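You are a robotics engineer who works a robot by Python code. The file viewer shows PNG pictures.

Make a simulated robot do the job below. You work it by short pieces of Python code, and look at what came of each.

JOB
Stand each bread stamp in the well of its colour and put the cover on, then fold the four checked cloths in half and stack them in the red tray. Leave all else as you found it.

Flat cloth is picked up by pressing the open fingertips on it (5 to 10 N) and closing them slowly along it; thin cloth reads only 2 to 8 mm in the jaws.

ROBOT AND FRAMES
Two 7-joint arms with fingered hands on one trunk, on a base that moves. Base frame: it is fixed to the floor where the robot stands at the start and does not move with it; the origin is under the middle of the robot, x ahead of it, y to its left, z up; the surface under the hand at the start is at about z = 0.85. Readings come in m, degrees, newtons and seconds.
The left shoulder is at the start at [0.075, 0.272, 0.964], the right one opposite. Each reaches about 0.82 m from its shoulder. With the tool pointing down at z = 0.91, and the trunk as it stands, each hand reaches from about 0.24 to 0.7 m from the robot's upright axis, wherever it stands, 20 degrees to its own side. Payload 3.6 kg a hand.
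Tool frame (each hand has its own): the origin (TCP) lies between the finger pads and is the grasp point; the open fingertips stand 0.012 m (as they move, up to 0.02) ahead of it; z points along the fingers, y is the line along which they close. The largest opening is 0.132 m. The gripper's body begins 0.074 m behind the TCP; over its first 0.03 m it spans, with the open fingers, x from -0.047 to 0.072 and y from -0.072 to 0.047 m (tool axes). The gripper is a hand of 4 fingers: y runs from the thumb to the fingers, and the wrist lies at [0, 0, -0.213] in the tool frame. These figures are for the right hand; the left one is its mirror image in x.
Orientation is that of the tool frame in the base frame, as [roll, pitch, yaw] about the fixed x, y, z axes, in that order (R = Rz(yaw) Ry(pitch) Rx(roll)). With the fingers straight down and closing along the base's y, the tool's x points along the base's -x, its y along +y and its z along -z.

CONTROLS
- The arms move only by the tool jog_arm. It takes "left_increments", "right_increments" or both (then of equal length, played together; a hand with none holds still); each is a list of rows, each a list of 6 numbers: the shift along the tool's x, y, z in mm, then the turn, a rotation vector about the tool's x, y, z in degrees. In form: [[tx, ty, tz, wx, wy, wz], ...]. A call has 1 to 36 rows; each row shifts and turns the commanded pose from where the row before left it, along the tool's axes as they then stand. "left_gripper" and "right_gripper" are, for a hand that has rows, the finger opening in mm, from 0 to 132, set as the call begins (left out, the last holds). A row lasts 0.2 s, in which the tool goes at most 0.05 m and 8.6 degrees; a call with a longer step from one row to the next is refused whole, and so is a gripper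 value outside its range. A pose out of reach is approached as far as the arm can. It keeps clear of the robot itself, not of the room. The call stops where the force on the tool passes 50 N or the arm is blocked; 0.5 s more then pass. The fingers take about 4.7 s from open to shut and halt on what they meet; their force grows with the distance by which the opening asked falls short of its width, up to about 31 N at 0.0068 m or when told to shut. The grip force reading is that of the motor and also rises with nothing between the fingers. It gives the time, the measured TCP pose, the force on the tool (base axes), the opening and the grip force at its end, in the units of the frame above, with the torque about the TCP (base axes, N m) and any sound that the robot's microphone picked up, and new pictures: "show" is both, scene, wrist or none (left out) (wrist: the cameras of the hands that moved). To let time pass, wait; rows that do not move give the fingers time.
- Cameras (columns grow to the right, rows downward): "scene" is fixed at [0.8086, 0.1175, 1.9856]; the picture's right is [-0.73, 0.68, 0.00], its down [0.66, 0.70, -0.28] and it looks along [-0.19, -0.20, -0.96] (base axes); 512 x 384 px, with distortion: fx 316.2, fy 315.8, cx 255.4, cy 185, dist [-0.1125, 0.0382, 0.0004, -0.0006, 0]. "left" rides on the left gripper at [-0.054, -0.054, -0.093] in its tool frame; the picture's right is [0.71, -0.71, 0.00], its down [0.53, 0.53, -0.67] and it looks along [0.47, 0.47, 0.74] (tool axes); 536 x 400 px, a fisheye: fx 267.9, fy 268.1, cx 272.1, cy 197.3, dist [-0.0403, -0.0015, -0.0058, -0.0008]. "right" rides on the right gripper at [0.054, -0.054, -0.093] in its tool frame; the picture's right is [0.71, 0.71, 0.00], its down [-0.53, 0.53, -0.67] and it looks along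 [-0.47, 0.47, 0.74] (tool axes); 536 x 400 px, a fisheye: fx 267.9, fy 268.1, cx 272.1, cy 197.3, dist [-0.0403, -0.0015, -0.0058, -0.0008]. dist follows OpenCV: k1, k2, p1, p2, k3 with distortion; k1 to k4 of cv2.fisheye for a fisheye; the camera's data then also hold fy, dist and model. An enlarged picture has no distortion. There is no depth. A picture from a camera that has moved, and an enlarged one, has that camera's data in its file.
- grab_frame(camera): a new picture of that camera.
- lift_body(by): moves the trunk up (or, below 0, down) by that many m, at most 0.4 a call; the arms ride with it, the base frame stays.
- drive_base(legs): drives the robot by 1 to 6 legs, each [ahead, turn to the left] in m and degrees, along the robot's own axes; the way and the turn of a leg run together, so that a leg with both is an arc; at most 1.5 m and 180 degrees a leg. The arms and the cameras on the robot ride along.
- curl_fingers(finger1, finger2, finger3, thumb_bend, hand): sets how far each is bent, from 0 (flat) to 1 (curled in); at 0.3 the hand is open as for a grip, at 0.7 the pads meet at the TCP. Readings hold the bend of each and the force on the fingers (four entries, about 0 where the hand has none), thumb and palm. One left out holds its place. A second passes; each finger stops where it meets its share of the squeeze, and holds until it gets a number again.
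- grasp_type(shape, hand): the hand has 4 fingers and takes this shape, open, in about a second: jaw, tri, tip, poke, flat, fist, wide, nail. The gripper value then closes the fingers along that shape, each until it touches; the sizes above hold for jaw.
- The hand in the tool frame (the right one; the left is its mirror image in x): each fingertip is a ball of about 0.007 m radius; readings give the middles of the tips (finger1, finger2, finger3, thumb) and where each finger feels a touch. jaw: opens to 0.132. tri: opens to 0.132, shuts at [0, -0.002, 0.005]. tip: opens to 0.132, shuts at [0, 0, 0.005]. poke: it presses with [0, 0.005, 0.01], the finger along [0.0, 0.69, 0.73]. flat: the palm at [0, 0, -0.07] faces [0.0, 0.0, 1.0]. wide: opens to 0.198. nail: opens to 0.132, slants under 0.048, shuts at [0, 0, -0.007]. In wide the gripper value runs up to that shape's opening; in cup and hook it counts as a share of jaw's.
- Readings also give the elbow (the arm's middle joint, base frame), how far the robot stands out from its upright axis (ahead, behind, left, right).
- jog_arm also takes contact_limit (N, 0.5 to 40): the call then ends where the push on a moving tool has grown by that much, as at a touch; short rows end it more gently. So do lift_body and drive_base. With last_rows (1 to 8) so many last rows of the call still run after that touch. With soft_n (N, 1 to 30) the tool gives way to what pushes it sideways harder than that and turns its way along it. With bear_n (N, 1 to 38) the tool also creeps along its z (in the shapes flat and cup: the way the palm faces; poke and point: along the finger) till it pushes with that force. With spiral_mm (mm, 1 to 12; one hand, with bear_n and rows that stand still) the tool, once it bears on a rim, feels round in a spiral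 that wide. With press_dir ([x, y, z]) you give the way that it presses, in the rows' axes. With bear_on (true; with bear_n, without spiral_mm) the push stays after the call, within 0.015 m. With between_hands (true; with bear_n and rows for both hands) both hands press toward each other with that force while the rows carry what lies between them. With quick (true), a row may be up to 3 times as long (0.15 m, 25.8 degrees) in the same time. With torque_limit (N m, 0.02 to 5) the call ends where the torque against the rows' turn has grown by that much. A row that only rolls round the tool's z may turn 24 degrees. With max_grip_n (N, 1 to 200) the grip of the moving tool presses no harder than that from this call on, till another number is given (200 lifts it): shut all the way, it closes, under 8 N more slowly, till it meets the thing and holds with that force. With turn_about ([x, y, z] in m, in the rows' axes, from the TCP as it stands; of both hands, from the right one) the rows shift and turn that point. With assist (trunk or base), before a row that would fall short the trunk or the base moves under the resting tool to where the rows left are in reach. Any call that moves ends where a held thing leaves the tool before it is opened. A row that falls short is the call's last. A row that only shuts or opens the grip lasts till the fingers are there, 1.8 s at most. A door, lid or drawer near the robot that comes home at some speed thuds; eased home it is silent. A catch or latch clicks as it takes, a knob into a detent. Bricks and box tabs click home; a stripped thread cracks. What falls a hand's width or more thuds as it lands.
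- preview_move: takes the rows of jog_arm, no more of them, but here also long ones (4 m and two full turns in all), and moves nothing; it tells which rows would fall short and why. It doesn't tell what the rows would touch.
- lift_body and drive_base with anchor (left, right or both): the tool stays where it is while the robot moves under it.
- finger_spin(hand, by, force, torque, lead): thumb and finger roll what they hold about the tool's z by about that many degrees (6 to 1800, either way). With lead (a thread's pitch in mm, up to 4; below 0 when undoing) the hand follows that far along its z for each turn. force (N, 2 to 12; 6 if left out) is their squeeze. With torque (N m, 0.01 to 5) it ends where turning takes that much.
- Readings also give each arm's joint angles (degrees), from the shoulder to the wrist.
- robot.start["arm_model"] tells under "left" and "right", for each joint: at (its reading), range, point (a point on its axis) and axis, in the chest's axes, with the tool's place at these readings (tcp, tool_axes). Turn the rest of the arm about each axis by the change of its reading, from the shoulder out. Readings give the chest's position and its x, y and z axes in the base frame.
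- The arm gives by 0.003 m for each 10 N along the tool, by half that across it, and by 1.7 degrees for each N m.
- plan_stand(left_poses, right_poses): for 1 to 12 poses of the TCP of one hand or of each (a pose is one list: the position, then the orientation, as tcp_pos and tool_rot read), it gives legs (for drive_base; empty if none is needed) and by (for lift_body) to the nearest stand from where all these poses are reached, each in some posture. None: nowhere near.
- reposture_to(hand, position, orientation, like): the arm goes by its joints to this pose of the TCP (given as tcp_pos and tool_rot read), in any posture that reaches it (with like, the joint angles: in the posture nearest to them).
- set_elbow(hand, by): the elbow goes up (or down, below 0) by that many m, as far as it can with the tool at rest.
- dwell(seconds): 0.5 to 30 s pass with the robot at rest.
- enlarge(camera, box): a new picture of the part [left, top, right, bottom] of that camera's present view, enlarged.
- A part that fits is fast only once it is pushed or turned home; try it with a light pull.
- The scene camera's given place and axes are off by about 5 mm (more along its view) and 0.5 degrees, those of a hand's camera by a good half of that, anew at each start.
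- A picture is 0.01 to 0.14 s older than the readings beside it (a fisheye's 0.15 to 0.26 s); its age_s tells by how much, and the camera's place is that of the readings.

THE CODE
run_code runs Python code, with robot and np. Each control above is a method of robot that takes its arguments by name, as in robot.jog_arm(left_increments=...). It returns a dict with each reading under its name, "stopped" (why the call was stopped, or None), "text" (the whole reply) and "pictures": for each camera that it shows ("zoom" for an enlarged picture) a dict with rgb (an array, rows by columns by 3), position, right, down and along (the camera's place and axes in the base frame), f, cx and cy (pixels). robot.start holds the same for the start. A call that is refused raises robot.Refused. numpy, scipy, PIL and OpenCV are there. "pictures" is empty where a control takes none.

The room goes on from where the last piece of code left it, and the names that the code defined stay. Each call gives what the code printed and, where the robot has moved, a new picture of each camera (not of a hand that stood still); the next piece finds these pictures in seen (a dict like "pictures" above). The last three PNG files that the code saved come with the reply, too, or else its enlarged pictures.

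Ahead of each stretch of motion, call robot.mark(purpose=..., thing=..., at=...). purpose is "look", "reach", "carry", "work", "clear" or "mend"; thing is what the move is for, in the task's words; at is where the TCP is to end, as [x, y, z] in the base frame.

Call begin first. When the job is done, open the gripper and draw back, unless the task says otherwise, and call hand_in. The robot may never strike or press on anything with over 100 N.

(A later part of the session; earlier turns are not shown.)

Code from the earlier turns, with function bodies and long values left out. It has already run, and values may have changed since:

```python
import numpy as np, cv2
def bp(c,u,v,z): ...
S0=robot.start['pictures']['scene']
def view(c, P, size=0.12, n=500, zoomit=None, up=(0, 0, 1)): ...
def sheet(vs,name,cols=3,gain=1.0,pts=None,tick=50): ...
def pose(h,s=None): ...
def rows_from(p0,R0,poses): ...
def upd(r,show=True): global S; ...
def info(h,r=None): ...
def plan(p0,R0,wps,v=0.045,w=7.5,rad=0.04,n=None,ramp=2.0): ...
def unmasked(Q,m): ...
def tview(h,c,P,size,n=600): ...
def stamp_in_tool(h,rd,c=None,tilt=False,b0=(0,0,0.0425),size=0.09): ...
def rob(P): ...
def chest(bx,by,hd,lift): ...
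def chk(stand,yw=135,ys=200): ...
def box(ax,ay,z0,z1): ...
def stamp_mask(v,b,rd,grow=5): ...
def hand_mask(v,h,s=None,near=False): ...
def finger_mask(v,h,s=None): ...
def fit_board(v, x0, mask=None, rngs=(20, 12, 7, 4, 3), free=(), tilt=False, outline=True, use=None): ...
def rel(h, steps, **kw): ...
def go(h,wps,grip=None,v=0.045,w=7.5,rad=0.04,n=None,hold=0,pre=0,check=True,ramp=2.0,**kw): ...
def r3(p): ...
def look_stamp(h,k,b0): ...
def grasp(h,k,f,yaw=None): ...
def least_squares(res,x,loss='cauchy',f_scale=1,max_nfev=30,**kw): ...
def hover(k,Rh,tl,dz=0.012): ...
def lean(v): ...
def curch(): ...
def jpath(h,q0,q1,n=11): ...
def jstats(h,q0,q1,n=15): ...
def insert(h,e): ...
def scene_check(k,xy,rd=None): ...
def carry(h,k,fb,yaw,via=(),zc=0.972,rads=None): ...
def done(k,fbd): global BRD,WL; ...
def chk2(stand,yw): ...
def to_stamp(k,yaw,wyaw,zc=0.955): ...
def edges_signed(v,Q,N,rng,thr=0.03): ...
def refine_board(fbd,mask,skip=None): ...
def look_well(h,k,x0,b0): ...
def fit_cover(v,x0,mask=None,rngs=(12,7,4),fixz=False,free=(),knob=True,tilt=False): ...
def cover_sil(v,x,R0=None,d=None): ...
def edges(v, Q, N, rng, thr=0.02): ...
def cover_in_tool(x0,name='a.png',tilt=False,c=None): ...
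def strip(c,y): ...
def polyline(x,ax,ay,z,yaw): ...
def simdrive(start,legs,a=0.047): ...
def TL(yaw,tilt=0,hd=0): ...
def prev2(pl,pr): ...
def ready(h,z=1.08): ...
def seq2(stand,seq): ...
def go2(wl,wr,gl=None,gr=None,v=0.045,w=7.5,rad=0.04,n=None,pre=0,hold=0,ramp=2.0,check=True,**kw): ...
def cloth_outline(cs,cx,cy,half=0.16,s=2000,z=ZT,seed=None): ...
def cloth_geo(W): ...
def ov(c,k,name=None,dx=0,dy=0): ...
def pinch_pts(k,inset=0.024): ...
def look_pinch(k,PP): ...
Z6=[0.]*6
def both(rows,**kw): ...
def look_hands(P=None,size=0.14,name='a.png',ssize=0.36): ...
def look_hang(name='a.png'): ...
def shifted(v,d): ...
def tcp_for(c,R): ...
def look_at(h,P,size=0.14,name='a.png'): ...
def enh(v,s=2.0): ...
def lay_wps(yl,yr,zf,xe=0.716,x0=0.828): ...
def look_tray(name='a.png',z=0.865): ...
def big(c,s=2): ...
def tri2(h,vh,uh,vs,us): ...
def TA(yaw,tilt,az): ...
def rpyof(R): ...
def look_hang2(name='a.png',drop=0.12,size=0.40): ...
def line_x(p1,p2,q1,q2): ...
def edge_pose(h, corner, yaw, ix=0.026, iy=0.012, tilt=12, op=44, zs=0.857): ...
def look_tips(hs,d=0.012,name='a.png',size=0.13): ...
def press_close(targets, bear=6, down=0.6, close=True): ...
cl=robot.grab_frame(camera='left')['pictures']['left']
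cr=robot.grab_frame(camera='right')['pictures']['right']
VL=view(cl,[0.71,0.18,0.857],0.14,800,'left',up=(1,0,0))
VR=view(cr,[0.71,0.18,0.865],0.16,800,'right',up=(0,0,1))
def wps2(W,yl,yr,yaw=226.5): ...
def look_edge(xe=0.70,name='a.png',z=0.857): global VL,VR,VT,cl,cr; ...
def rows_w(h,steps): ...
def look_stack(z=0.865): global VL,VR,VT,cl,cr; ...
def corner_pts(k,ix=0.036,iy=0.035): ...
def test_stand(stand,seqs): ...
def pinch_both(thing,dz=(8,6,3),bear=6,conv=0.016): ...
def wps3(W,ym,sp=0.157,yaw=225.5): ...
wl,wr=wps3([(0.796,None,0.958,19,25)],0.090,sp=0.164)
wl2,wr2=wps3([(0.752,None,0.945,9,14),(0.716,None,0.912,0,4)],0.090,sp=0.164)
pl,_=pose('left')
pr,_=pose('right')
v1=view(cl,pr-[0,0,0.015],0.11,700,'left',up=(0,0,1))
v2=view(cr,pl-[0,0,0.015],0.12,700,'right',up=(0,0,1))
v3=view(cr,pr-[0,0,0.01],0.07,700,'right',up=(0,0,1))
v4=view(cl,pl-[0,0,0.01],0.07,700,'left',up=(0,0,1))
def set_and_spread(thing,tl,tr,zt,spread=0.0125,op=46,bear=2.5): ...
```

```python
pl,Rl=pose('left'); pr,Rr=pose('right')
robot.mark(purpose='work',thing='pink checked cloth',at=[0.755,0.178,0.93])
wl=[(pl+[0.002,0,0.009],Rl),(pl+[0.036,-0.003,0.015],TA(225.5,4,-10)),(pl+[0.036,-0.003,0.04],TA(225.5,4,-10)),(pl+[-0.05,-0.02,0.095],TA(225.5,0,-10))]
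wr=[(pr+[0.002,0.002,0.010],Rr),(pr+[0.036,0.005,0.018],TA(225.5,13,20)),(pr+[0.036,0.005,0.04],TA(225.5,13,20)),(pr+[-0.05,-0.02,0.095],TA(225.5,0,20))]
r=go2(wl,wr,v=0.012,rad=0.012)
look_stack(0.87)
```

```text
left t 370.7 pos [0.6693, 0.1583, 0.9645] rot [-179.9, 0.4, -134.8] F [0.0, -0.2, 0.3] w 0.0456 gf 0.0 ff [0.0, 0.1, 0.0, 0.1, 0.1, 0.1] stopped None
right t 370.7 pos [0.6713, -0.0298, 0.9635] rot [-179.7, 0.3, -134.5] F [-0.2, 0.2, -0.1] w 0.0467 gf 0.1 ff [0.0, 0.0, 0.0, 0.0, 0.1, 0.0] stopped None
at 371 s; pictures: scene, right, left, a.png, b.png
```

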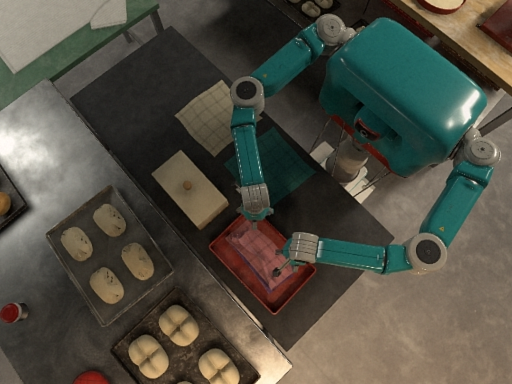

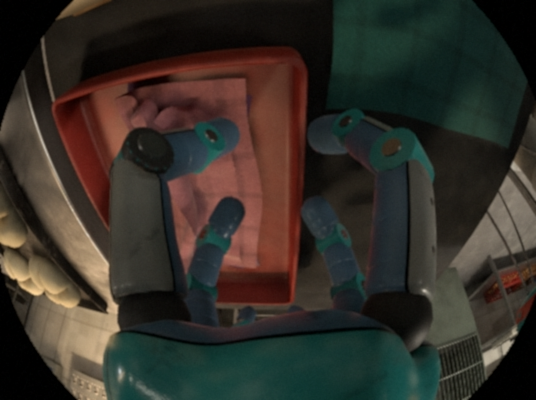

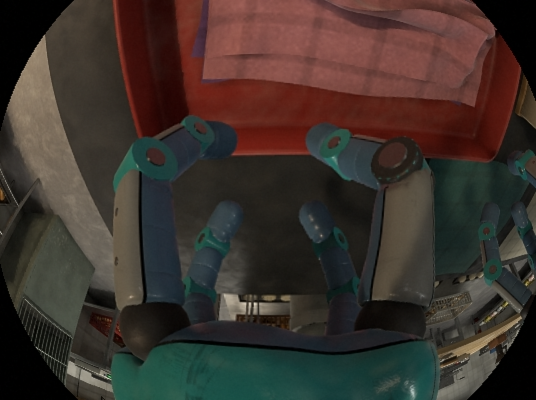

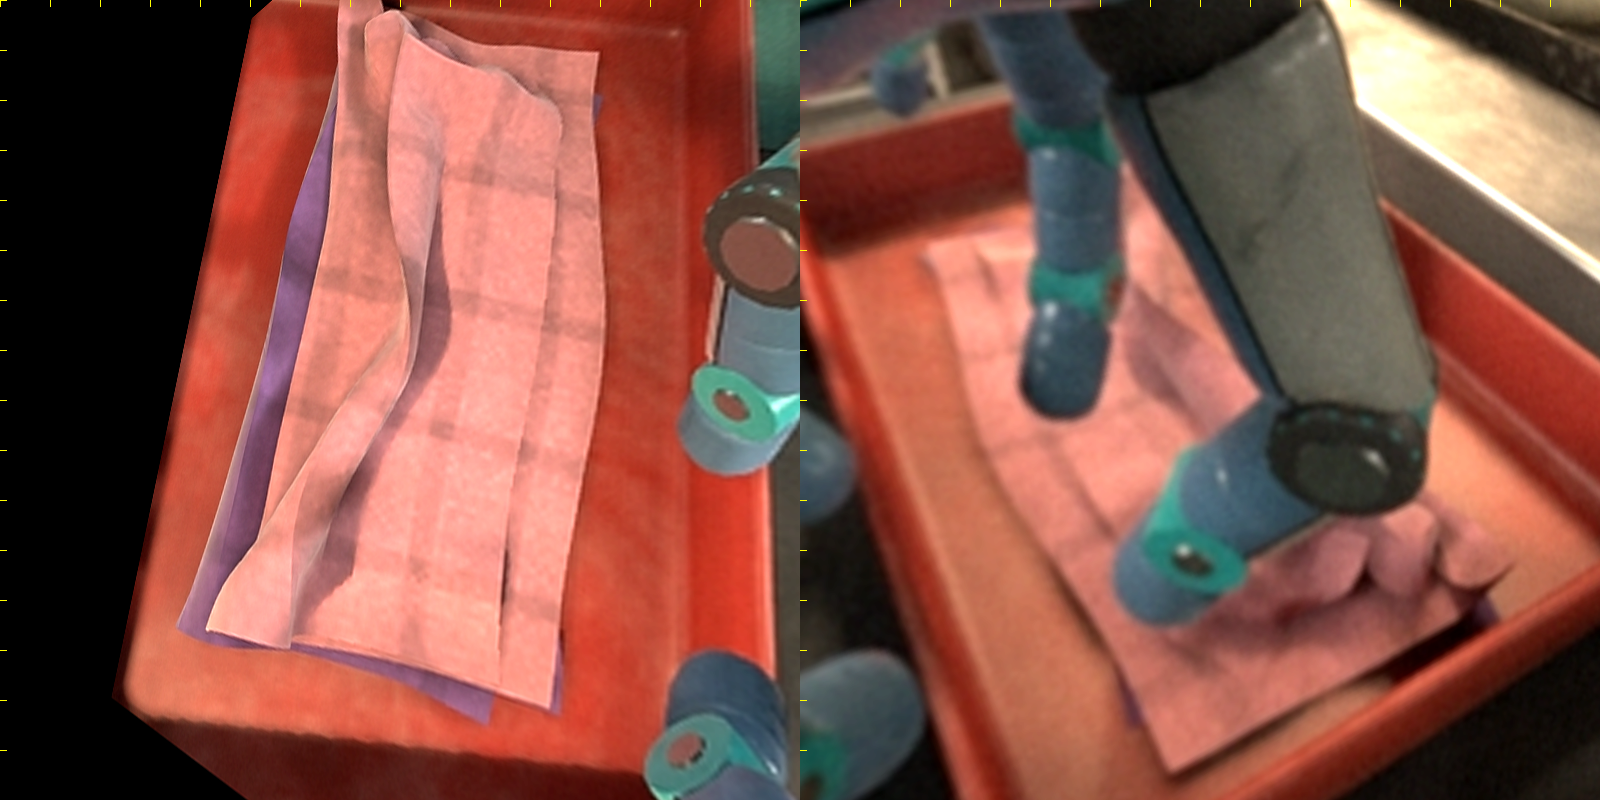

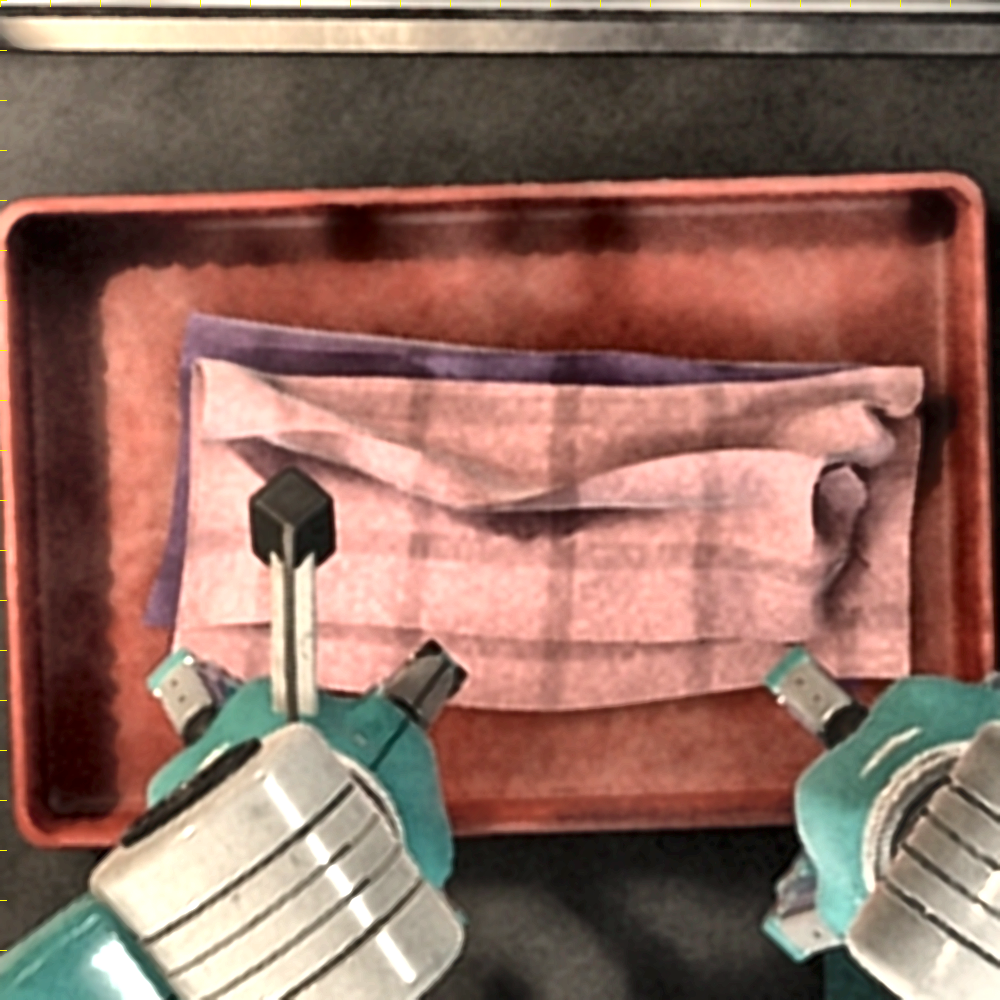

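```python
v1=view(cl,[0.74,-0.015,0.872],0.13,800,'left',up=(0,0,1)); v2=view(cr,[0.745,-0.015,0.872],0.13,800,'right',up=(0,0,1)); v3=view(S0,[0.745,-0.005,0.872],0.14,800,'scene',up=(1,0,0))
sheet([enh(v1,1),enh(v2,1.5)],'a.png',cols=2,gain=1.1); sheet([enh(v3,2)],'b.png',cols=1,gain=1.1)
```

```text
at 371 s; pictures: a.png, b.png
```

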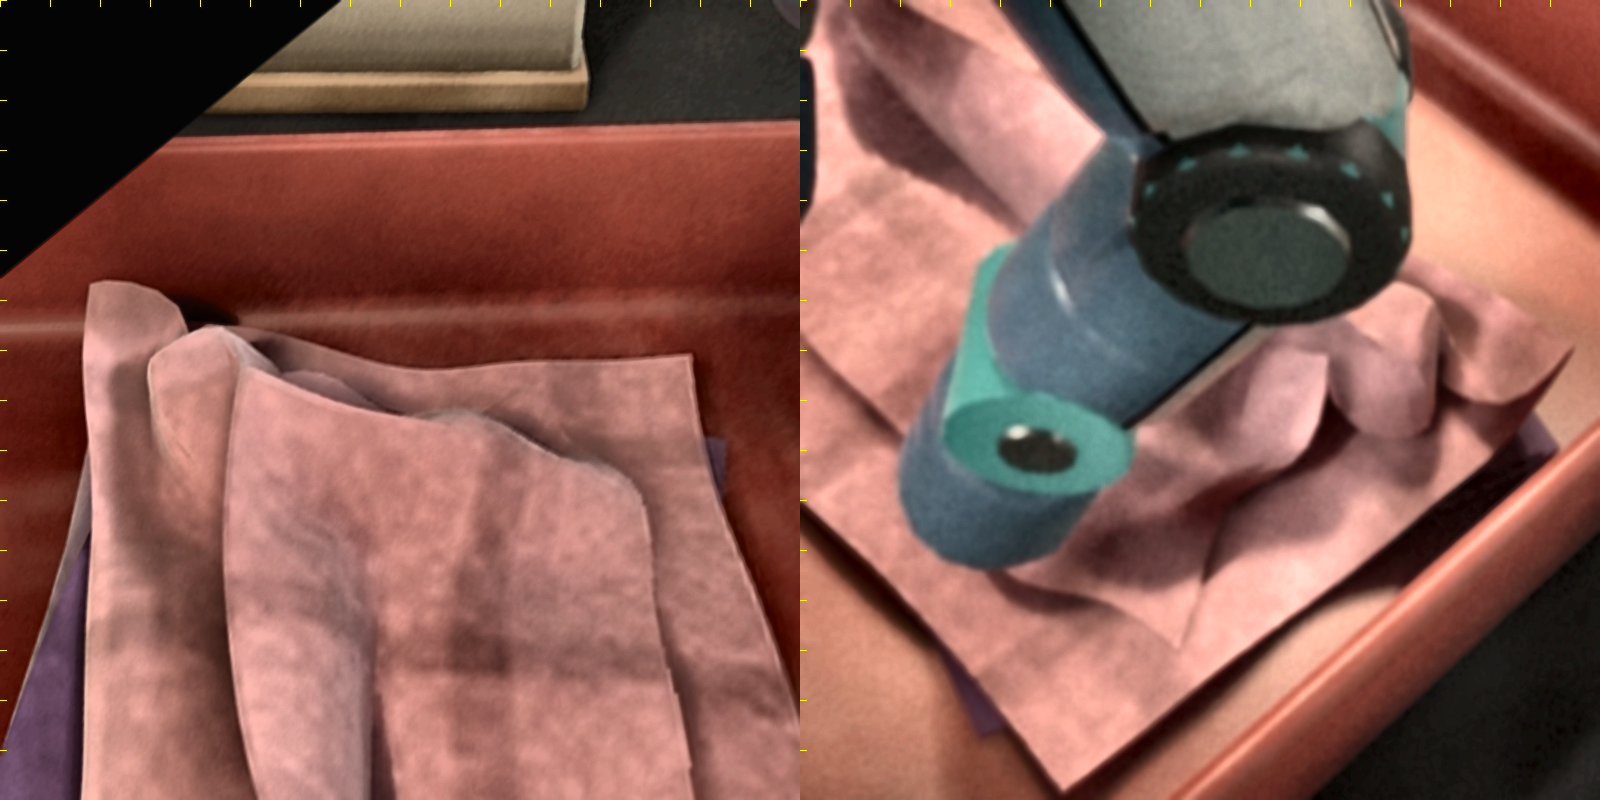

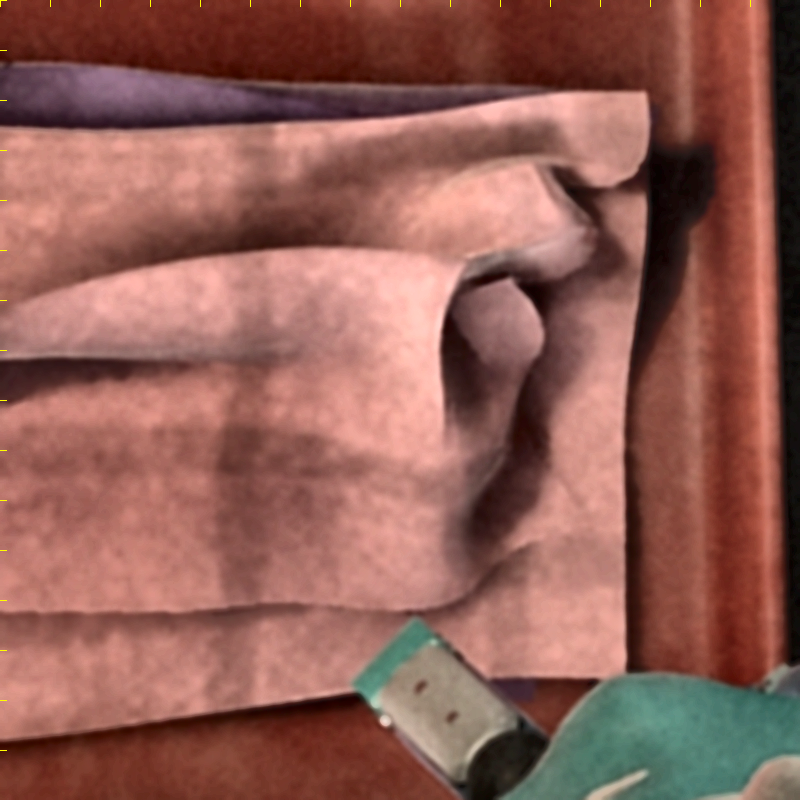

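```python
def tip_pose(xy,zb,R,op):
    # TCP such that the lowest tips' undersides are at zb
    rad=op/2000+0.007; T=np.array([[rad,0,.005],[0,rad,.005],[-rad,0,.005],[0,-rad,.005]])@R.T
    return np.array([xy[0],xy[1],zb+0.007-np.sort(T[:,2])[:2].mean()])
Rs=TA(225,11,0)
A={'left':tip_pose([0.742,0.178],0.8597+0.0025,Rs,30),'right':tip_pose([0.744,-0.002],0.857+0.0035,Rs,30)}; print(A)
robot.mark(purpose='mend',thing='pink checked cloth',at=[float(x) for x in A['left']-[0.028,0,0]])
W={h:[(A[h]+[0,0,0.04],Rs),(A[h],Rs)] for h in A}
r=go2(W['left'],W['right'],gl=30,gr=30,v=0.022,rad=0.025)
r=go2([(A['left']+[-0.018,0.001,0],Rs)],[(A['right']+[-0.018,-0.005,0],Rs)],v=0.007)
look_edge(0.70,z=0.865)
```

```text
{'left': array([0.742     , 0.178     , 0.87707643]), 'right': array([ 0.744     , -0.002     ,  0.87537643])}
left t 372.7 pos [0.7412, 0.1786, 0.8766] rot [-172.4, 7.4, -134.4] F [0.2, -0.2, 0.2] w 0.03 gf 0.1 ff [0.0, 0.0, 0.1, 0.0, 0.1, 0.0] stopped None
right t 372.7 pos [0.7436, -0.0028, 0.875] rot [-172.6, 7.3, -134.3] F [-0.1, 0.0, 0.7] w 0.0302 gf 0.1 ff [0.0, 0.0, 0.0, 0.0, 0.0, 0.0] stopped None
left t 374.5 pos [0.7241, 0.1788, 0.8762] rot [-172.5, 7.9, -134.4] F [0.3, -0.3, 0.2] w 0.03 gf 0.1 ff [0.1, 0.0, 0.0, 0.0, 0.1, 0.0] stopped None
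right t 374.5 pos [0.7265, -0.0066, 0.8751] rot [-172.2, 7.8, -134.8] F [-0.1, 0.0, 0.1] w 0.0305 gf 0.1 ff [0.1, 0.0, 0.0, 0.1, 0.0, 0.1] stopped None
at 374 s; pictures: scene, right, left, a.png, b.png
```

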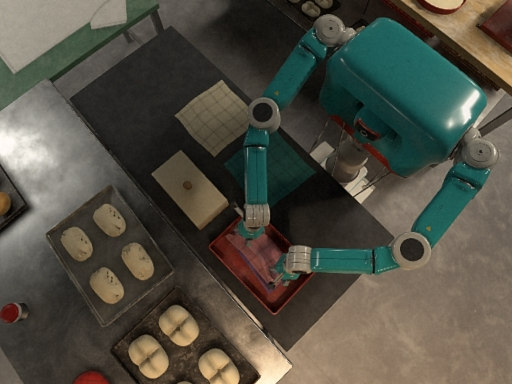

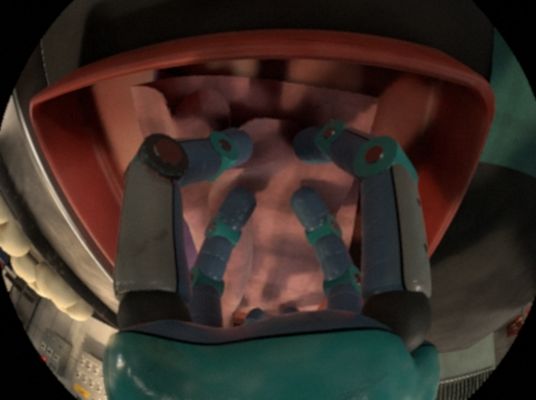

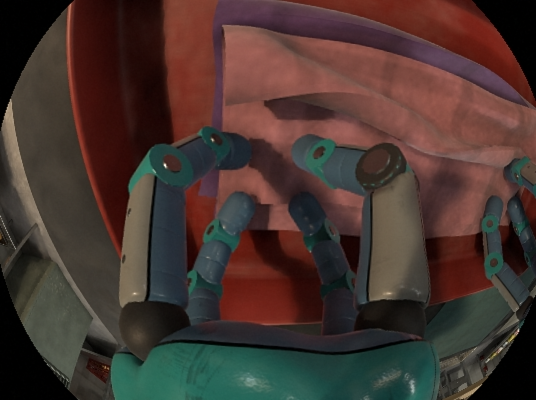

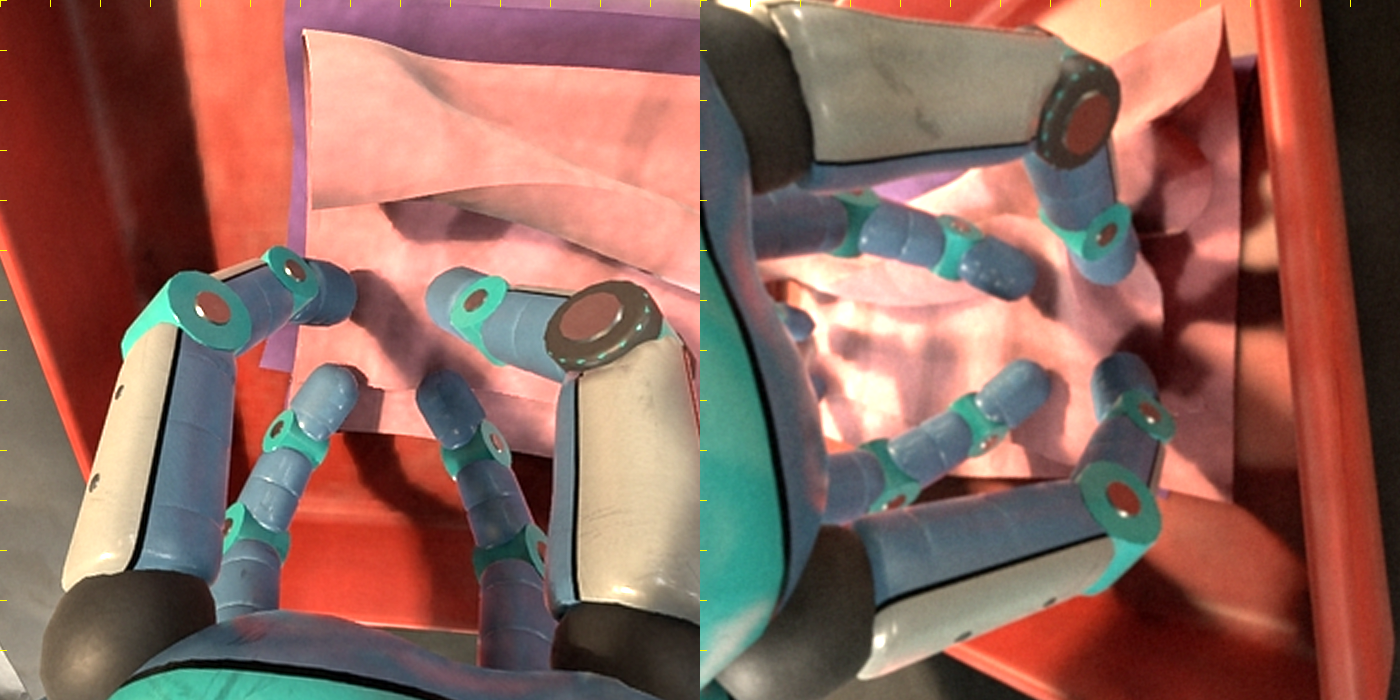

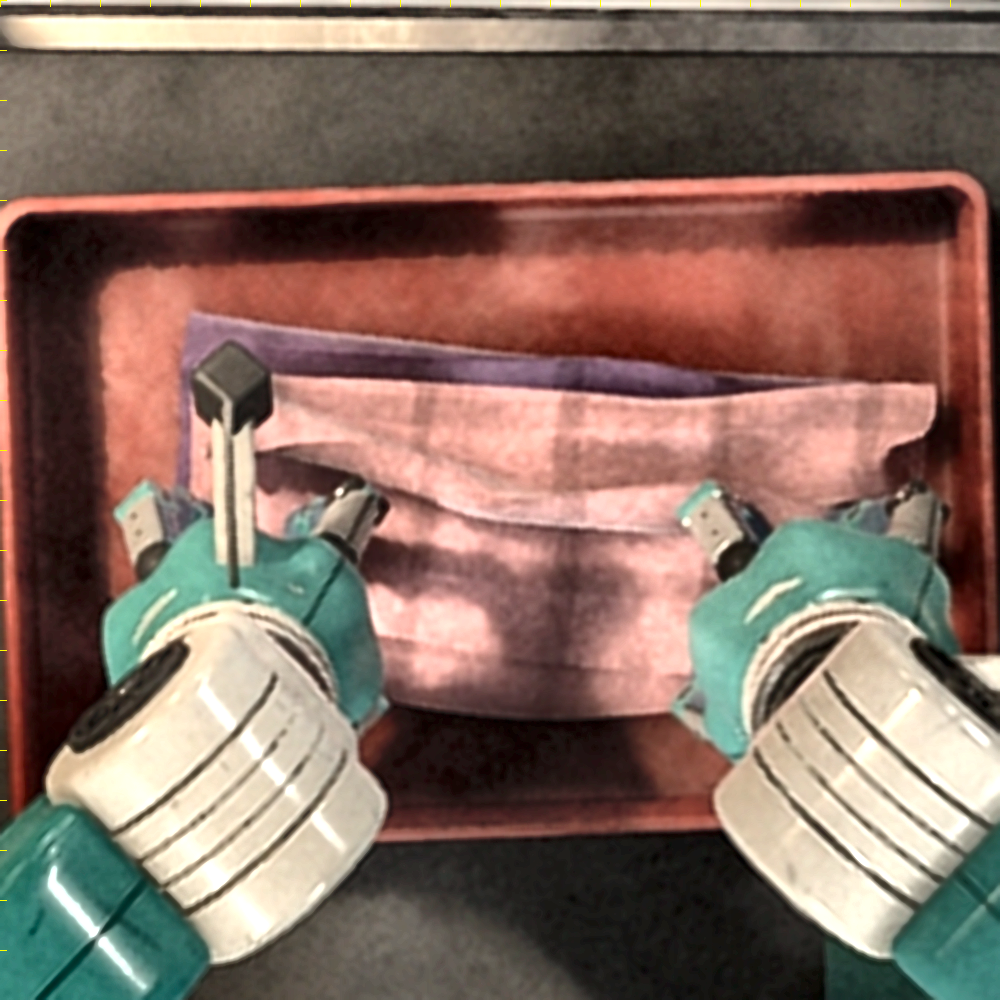

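```python
pl,_=pose('left'); pr,_=pose('right')
robot.mark(purpose='mend',thing='pink checked cloth',at=[0.72,0.178,0.874])
r=go('left',[(pl+[0.008,0,0.008],Rs),([0.745,0.177,0.883],Rs),([0.745,0.177,0.8742],Rs)],v=0.012,rad=0.006)
pl,_=pose('left')
r=go2([([0.722,0.178,0.8742],Rs)],[([0.7145,-0.009,0.8752],Rs)],v=0.007)
look_edge(0.70,z=0.865)
```

```text
left t 375.8 pos [0.7452, 0.1768, 0.875] rot [-172.0, 7.8, -134.3] F [0.0, -0.3, 0.3] w 0.03 gf 0.0 ff [0.1, 0.0, 0.1, 0.0, 0.0, 0.0] stopped None
left t 377.4 pos [0.7222, 0.1782, 0.8734] rot [-172.0, 7.9, -134.8] F [0.1, -0.2, 0.4] w 0.03 gf 0.1 ff [0.0, 0.1, 0.0, 0.0, 0.1, 0.1] stopped None
right t 377.4 pos [0.7144, -0.0094, 0.8748] rot [-172.3, 7.8, -134.7] F [-0.1, 0.2, 0.1] w 0.0305 gf 0.0 ff [0.1, 0.0, 0.0, 0.0, 0.0, 0.0] stopped None
at 377 s; pictures: scene, right, a.png, b.png
```

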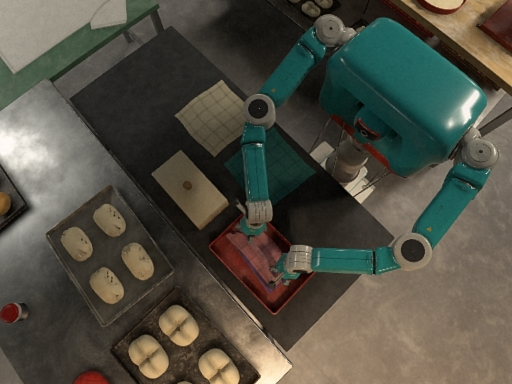

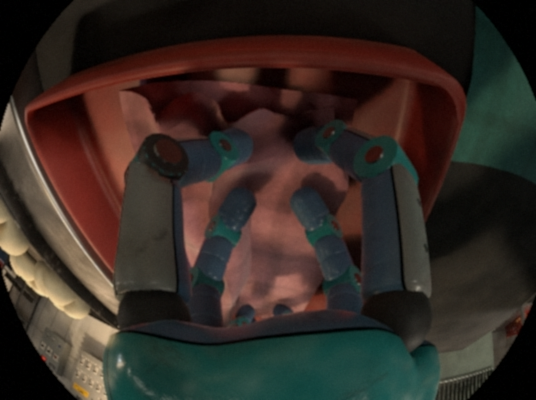

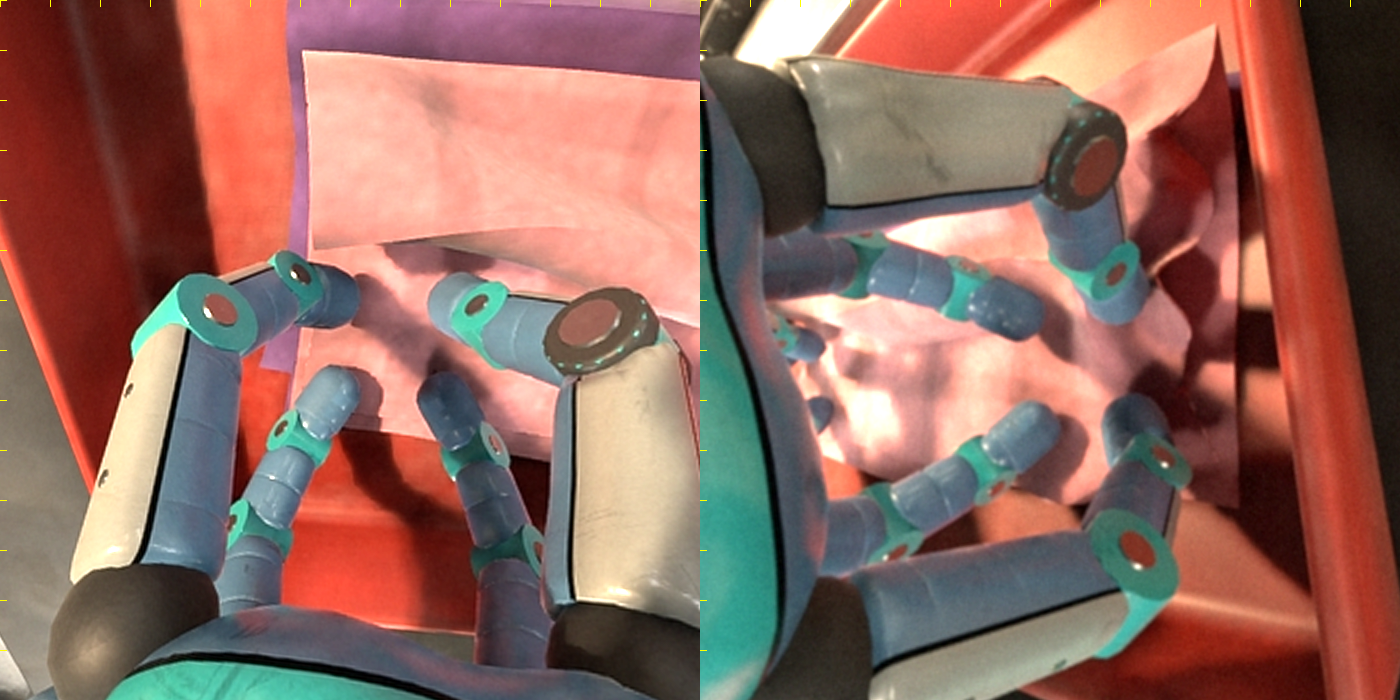

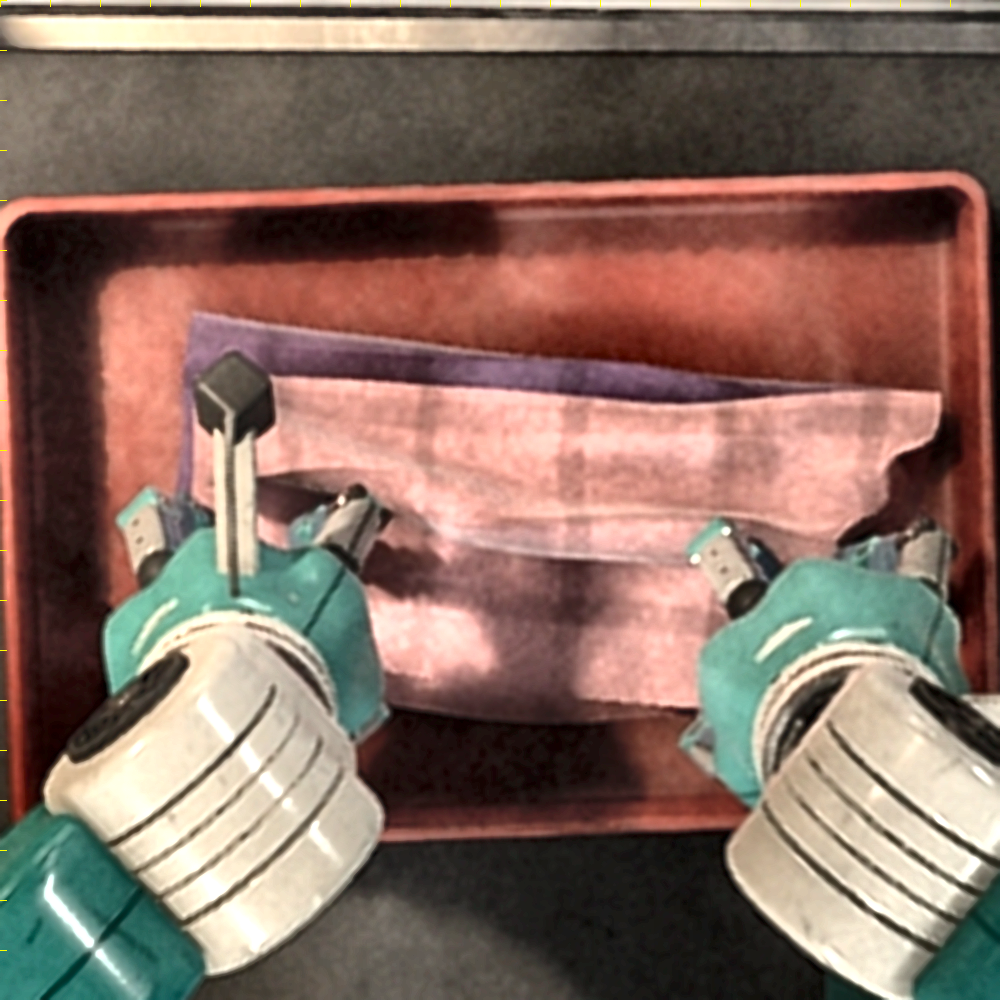

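```python
pl,_=pose('left'); pr,_=pose('right')
RA={'left':TA(225,17,0),'right':TA(225,28,0)}
A={'left':tip_pose([0.776,0.172],0.8605,RA['left'],16),'right':tip_pose([0.768,0.008],0.861,RA['right'],16)}; print(A)
robot.mark(purpose='mend',thing='pink checked cloth',at=[float(x) for x in A['left']+[0.024,0,0]])
W={h:[(p+[0.003,0,0.028],Rs),(A[h]+[0,0,0.028],RA[h]),(A[h],RA[h])] for h,p in (('left',pl),('right',pr))}
print(prev2([(A['left']+[0.028,0,0],RA['left'])],[(A['right']+[0.028,0,0],RA['right'])]))
r=go2(W['left'],W['right'],gl=16,gr=16,v=0.018,rad=0.015)
r=go2([(A['left']+[0.022,0,0],RA['left'])],[(A['right']+[0.022,0,0],RA['right'])],v=0.008)
look_edge(0.73,z=0.865)
```

```text
{'left': array([0.776     , 0.172     , 0.87538259]), 'right': array([0.768     , 0.008     , 0.87739424])}
(False, ['left hand would fall short: row 1 (row 1: the arm is stretched; short by 0.01 m and 1.0 degrees; the last pose is in reach with the trunk moved by -0.05 m; with assist the robot looks for a place from which the rows are in reach)'])
left t 379.3 pos [0.7755, 0.1717, 0.876] rot [-168.0, 11.8, -133.6] F [0.0, -0.4, 0.7] w 0.0154 gf 0.0 ff [0.1, 0.0, 0.0, 0.0, 0.1, 0.0] stopped None
right t 379.3 pos [0.7679, 0.0074, 0.8781] rot [-158.9, 19.3, -130.9] F [-0.2, 0.5, 0.3] w 0.0151 gf 0.0 ff [0.0, 0.1, 0.1, 0.0, 0.0, 0.0] stopped None
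left t 381.0 pos [0.7963, 0.1735, 0.8748] rot [-167.9, 11.7, -133.6] F [-0.3, -0.6, 0.8] w 0.0159 gf 0.0 ff [0.0, 0.1, 0.0, 0.1, 0.0, 0.0] stopped None
right t 381.0 pos [0.7896, 0.0093, 0.8776] rot [-159.5, 19.8, -131.6] F [-0.5, 0.3, 0.0] w 0.0151 gf 0.1 ff [0.0, 0.0, 0.1, 0.0, 0.1, 0.1] stopped None
at 381 s; pictures: scene, right, left, a.png, b.png
```

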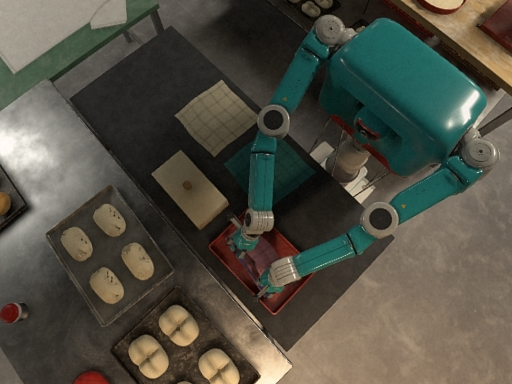

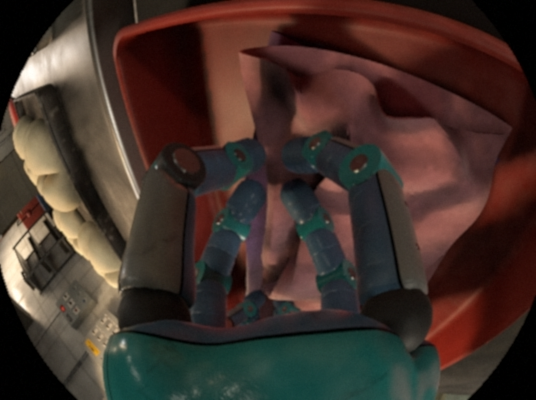

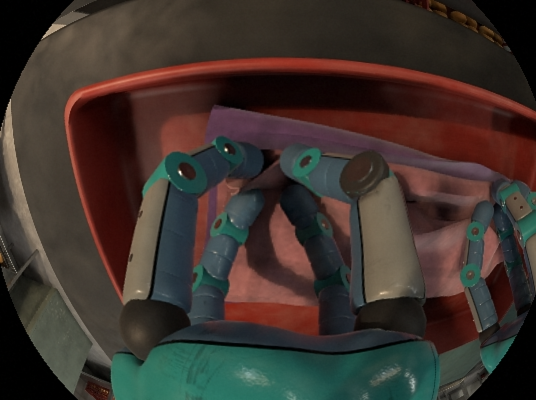

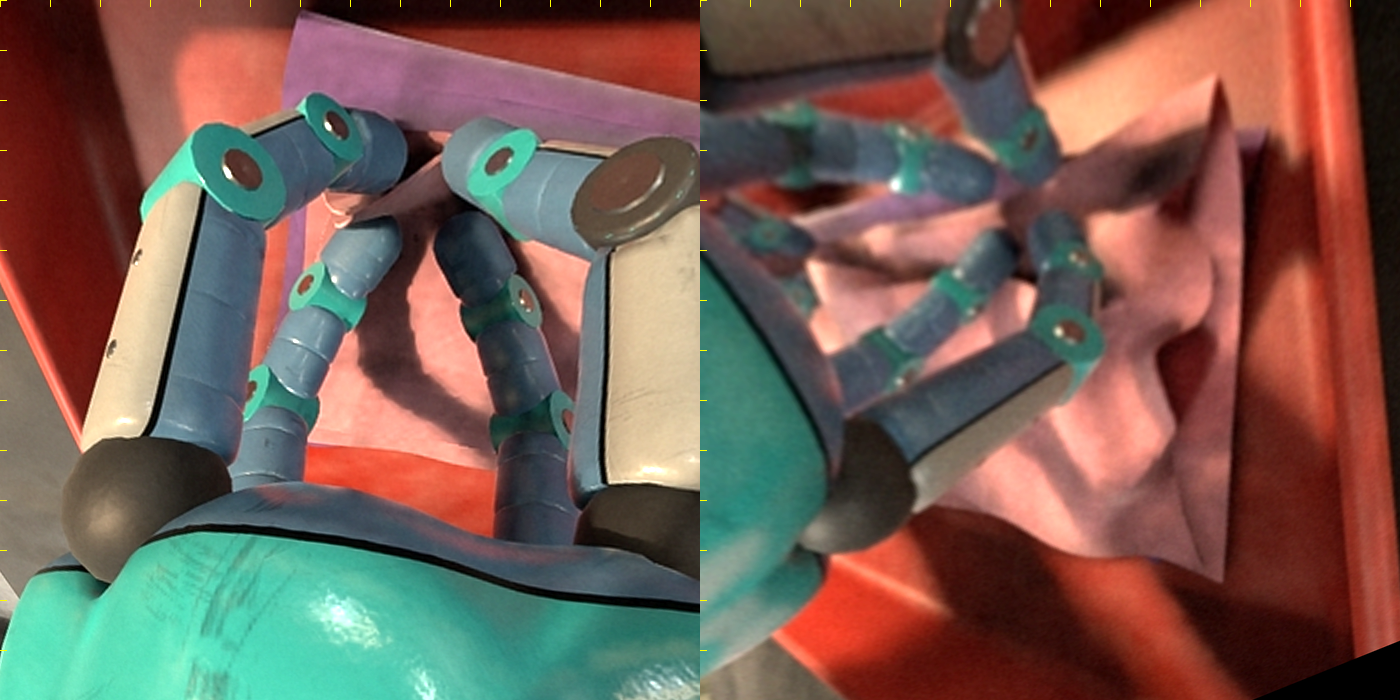

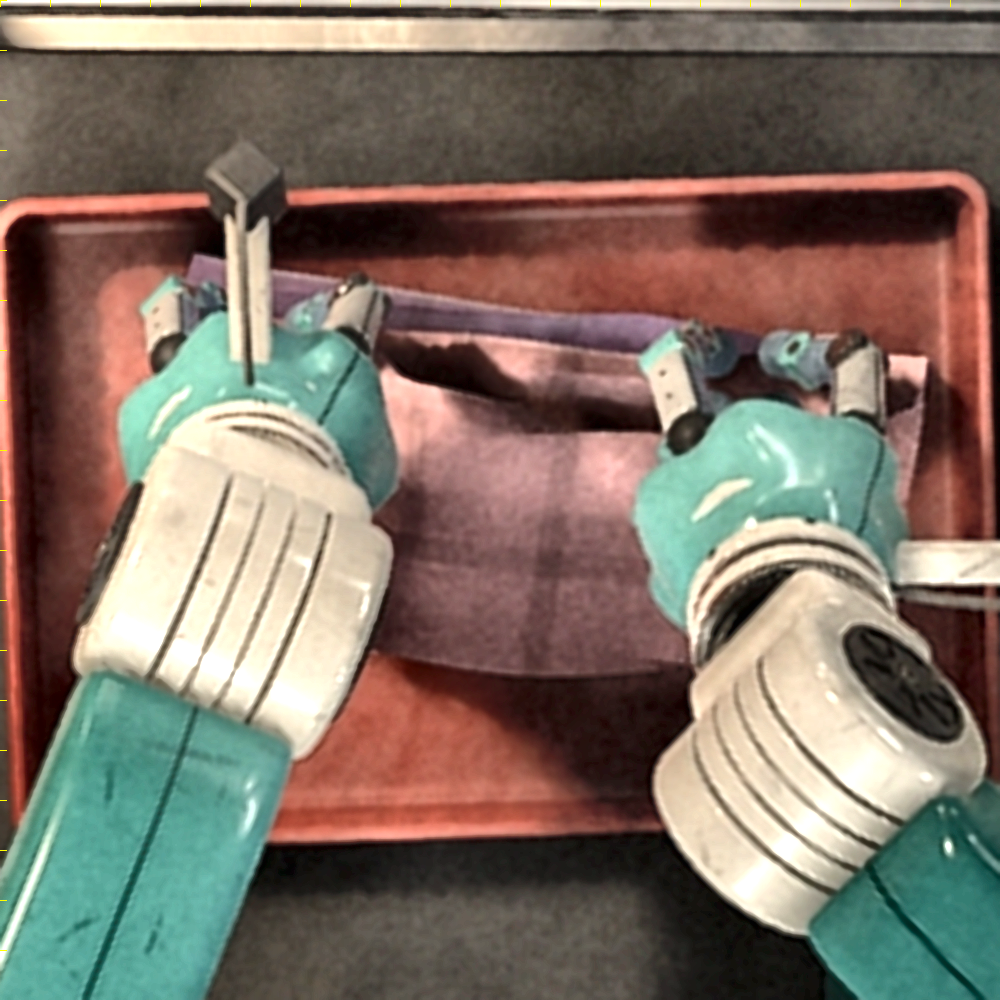

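```python
pl,Rl=pose('left'); pr,Rr=pose('right')
robot.mark(purpose='clear',thing='pink checked cloth',at=[0.66,0.13,0.965])
r=go2([(pl+[-0.012,0,0.05],Rl),([0.66,0.13,0.965],TA(224,0,0))],[(pr+[-0.012,0,0.05],Rr),([0.66,-0.055,0.965],TA(224,0,0))],gl=30,gr=30,v=0.025,rad=0.03)
look_stack(0.87)
```

```text
left t 384.2 pos [0.6615, 0.1295, 0.9637] rot [-179.6, 0.2, -136.0] F [0.1, -0.3, 0.1] w 0.0297 gf 0.1 ff [0.0, 0.1, 0.1, 0.0, 0.0, 0.1] stopped None
right t 384.2 pos [0.6602, -0.055, 0.9647] rot [-180.0, 0.1, -136.2] F [-0.3, -0.2, -0.2] w 0.0294 gf 0.0 ff [0.0, 0.0, 0.0, 0.0, 0.1, 0.0] stopped None
at 384 s; pictures: scene, right, left, a.png, b.png
```

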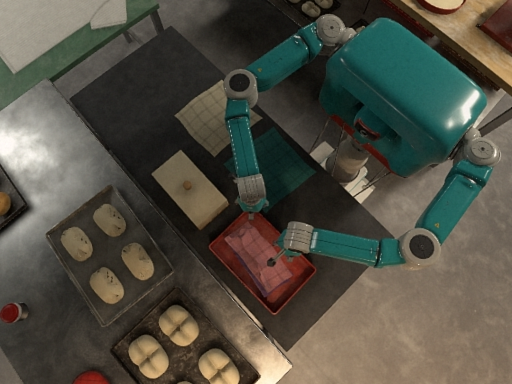

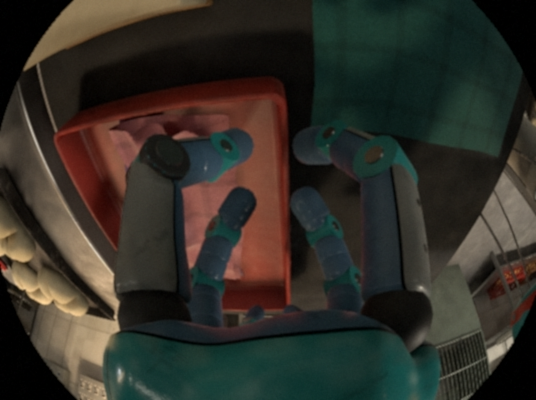

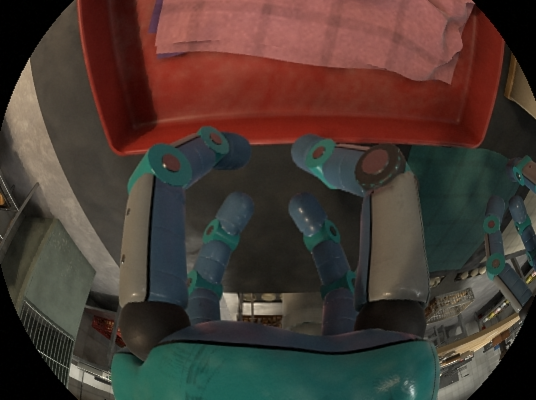

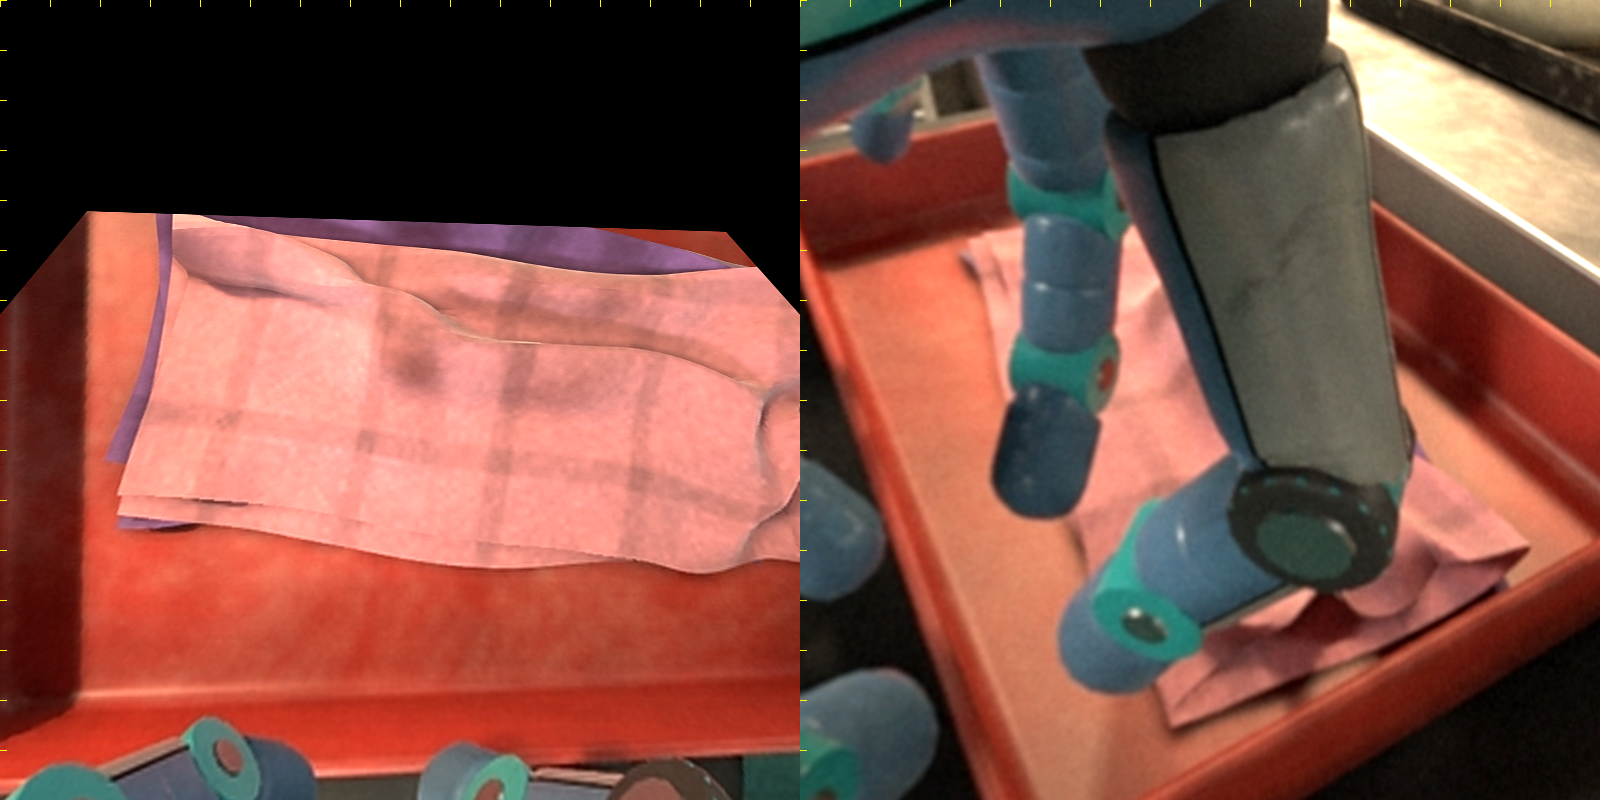

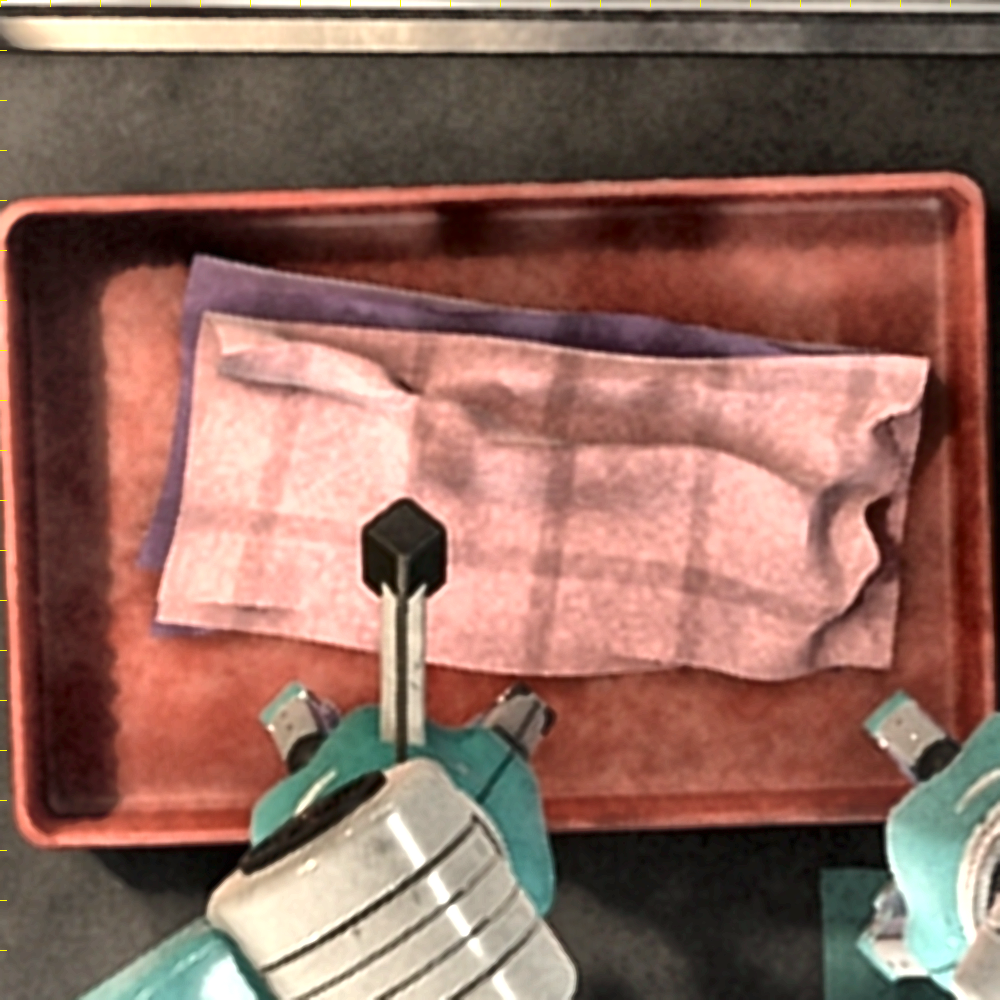

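```python
PP,yw=corner_pts('teal',0.038,0.036)
robot.mark(purpose='reach',thing='teal checked cloth',at=[*map(float,PP['left']),0.866])
Rp=TA(225+yw,0,0)
W={h:[(np.r_[PP[h]+[0.015,0.008],0.935],Rp),(np.r_[PP[h],0.882],Rp)] for h in ('left','right')}
print(prev2(*[W[h]+[(np.r_[PP[h]+[0,s*0.016],0.858],Rp)] for h,s in (('left',-1),('right',1))]))
r=go2(W['left'],W['right'],gl=46,gr=46,v=0.04,rad=0.04)
VV=look_tips(['left','right'],d=0.017,size=0.16)
```

```text
(True, ['every row is in reach'])
left t 387.5 pos [0.4115, -0.0311, 0.8822] rot [179.7, 0.0, -138.5] F [-0.1, -0.2, 0.1] w 0.0451 gf 0.1 ff [0.0, 0.0, 0.1, 0.0, 0.0, 0.1] stopped None
right t 387.5 pos [0.4047, -0.2185, 0.8836] rot [180.0, 0.0, -138.1] F [-0.3, 0.3, 0.1] w 0.0451 gf 0.0 ff [0.0, 0.0, 0.1, 0.1, 0.1, 0.0] stopped None
at 388 s; pictures: scene, right, left, a.png
```

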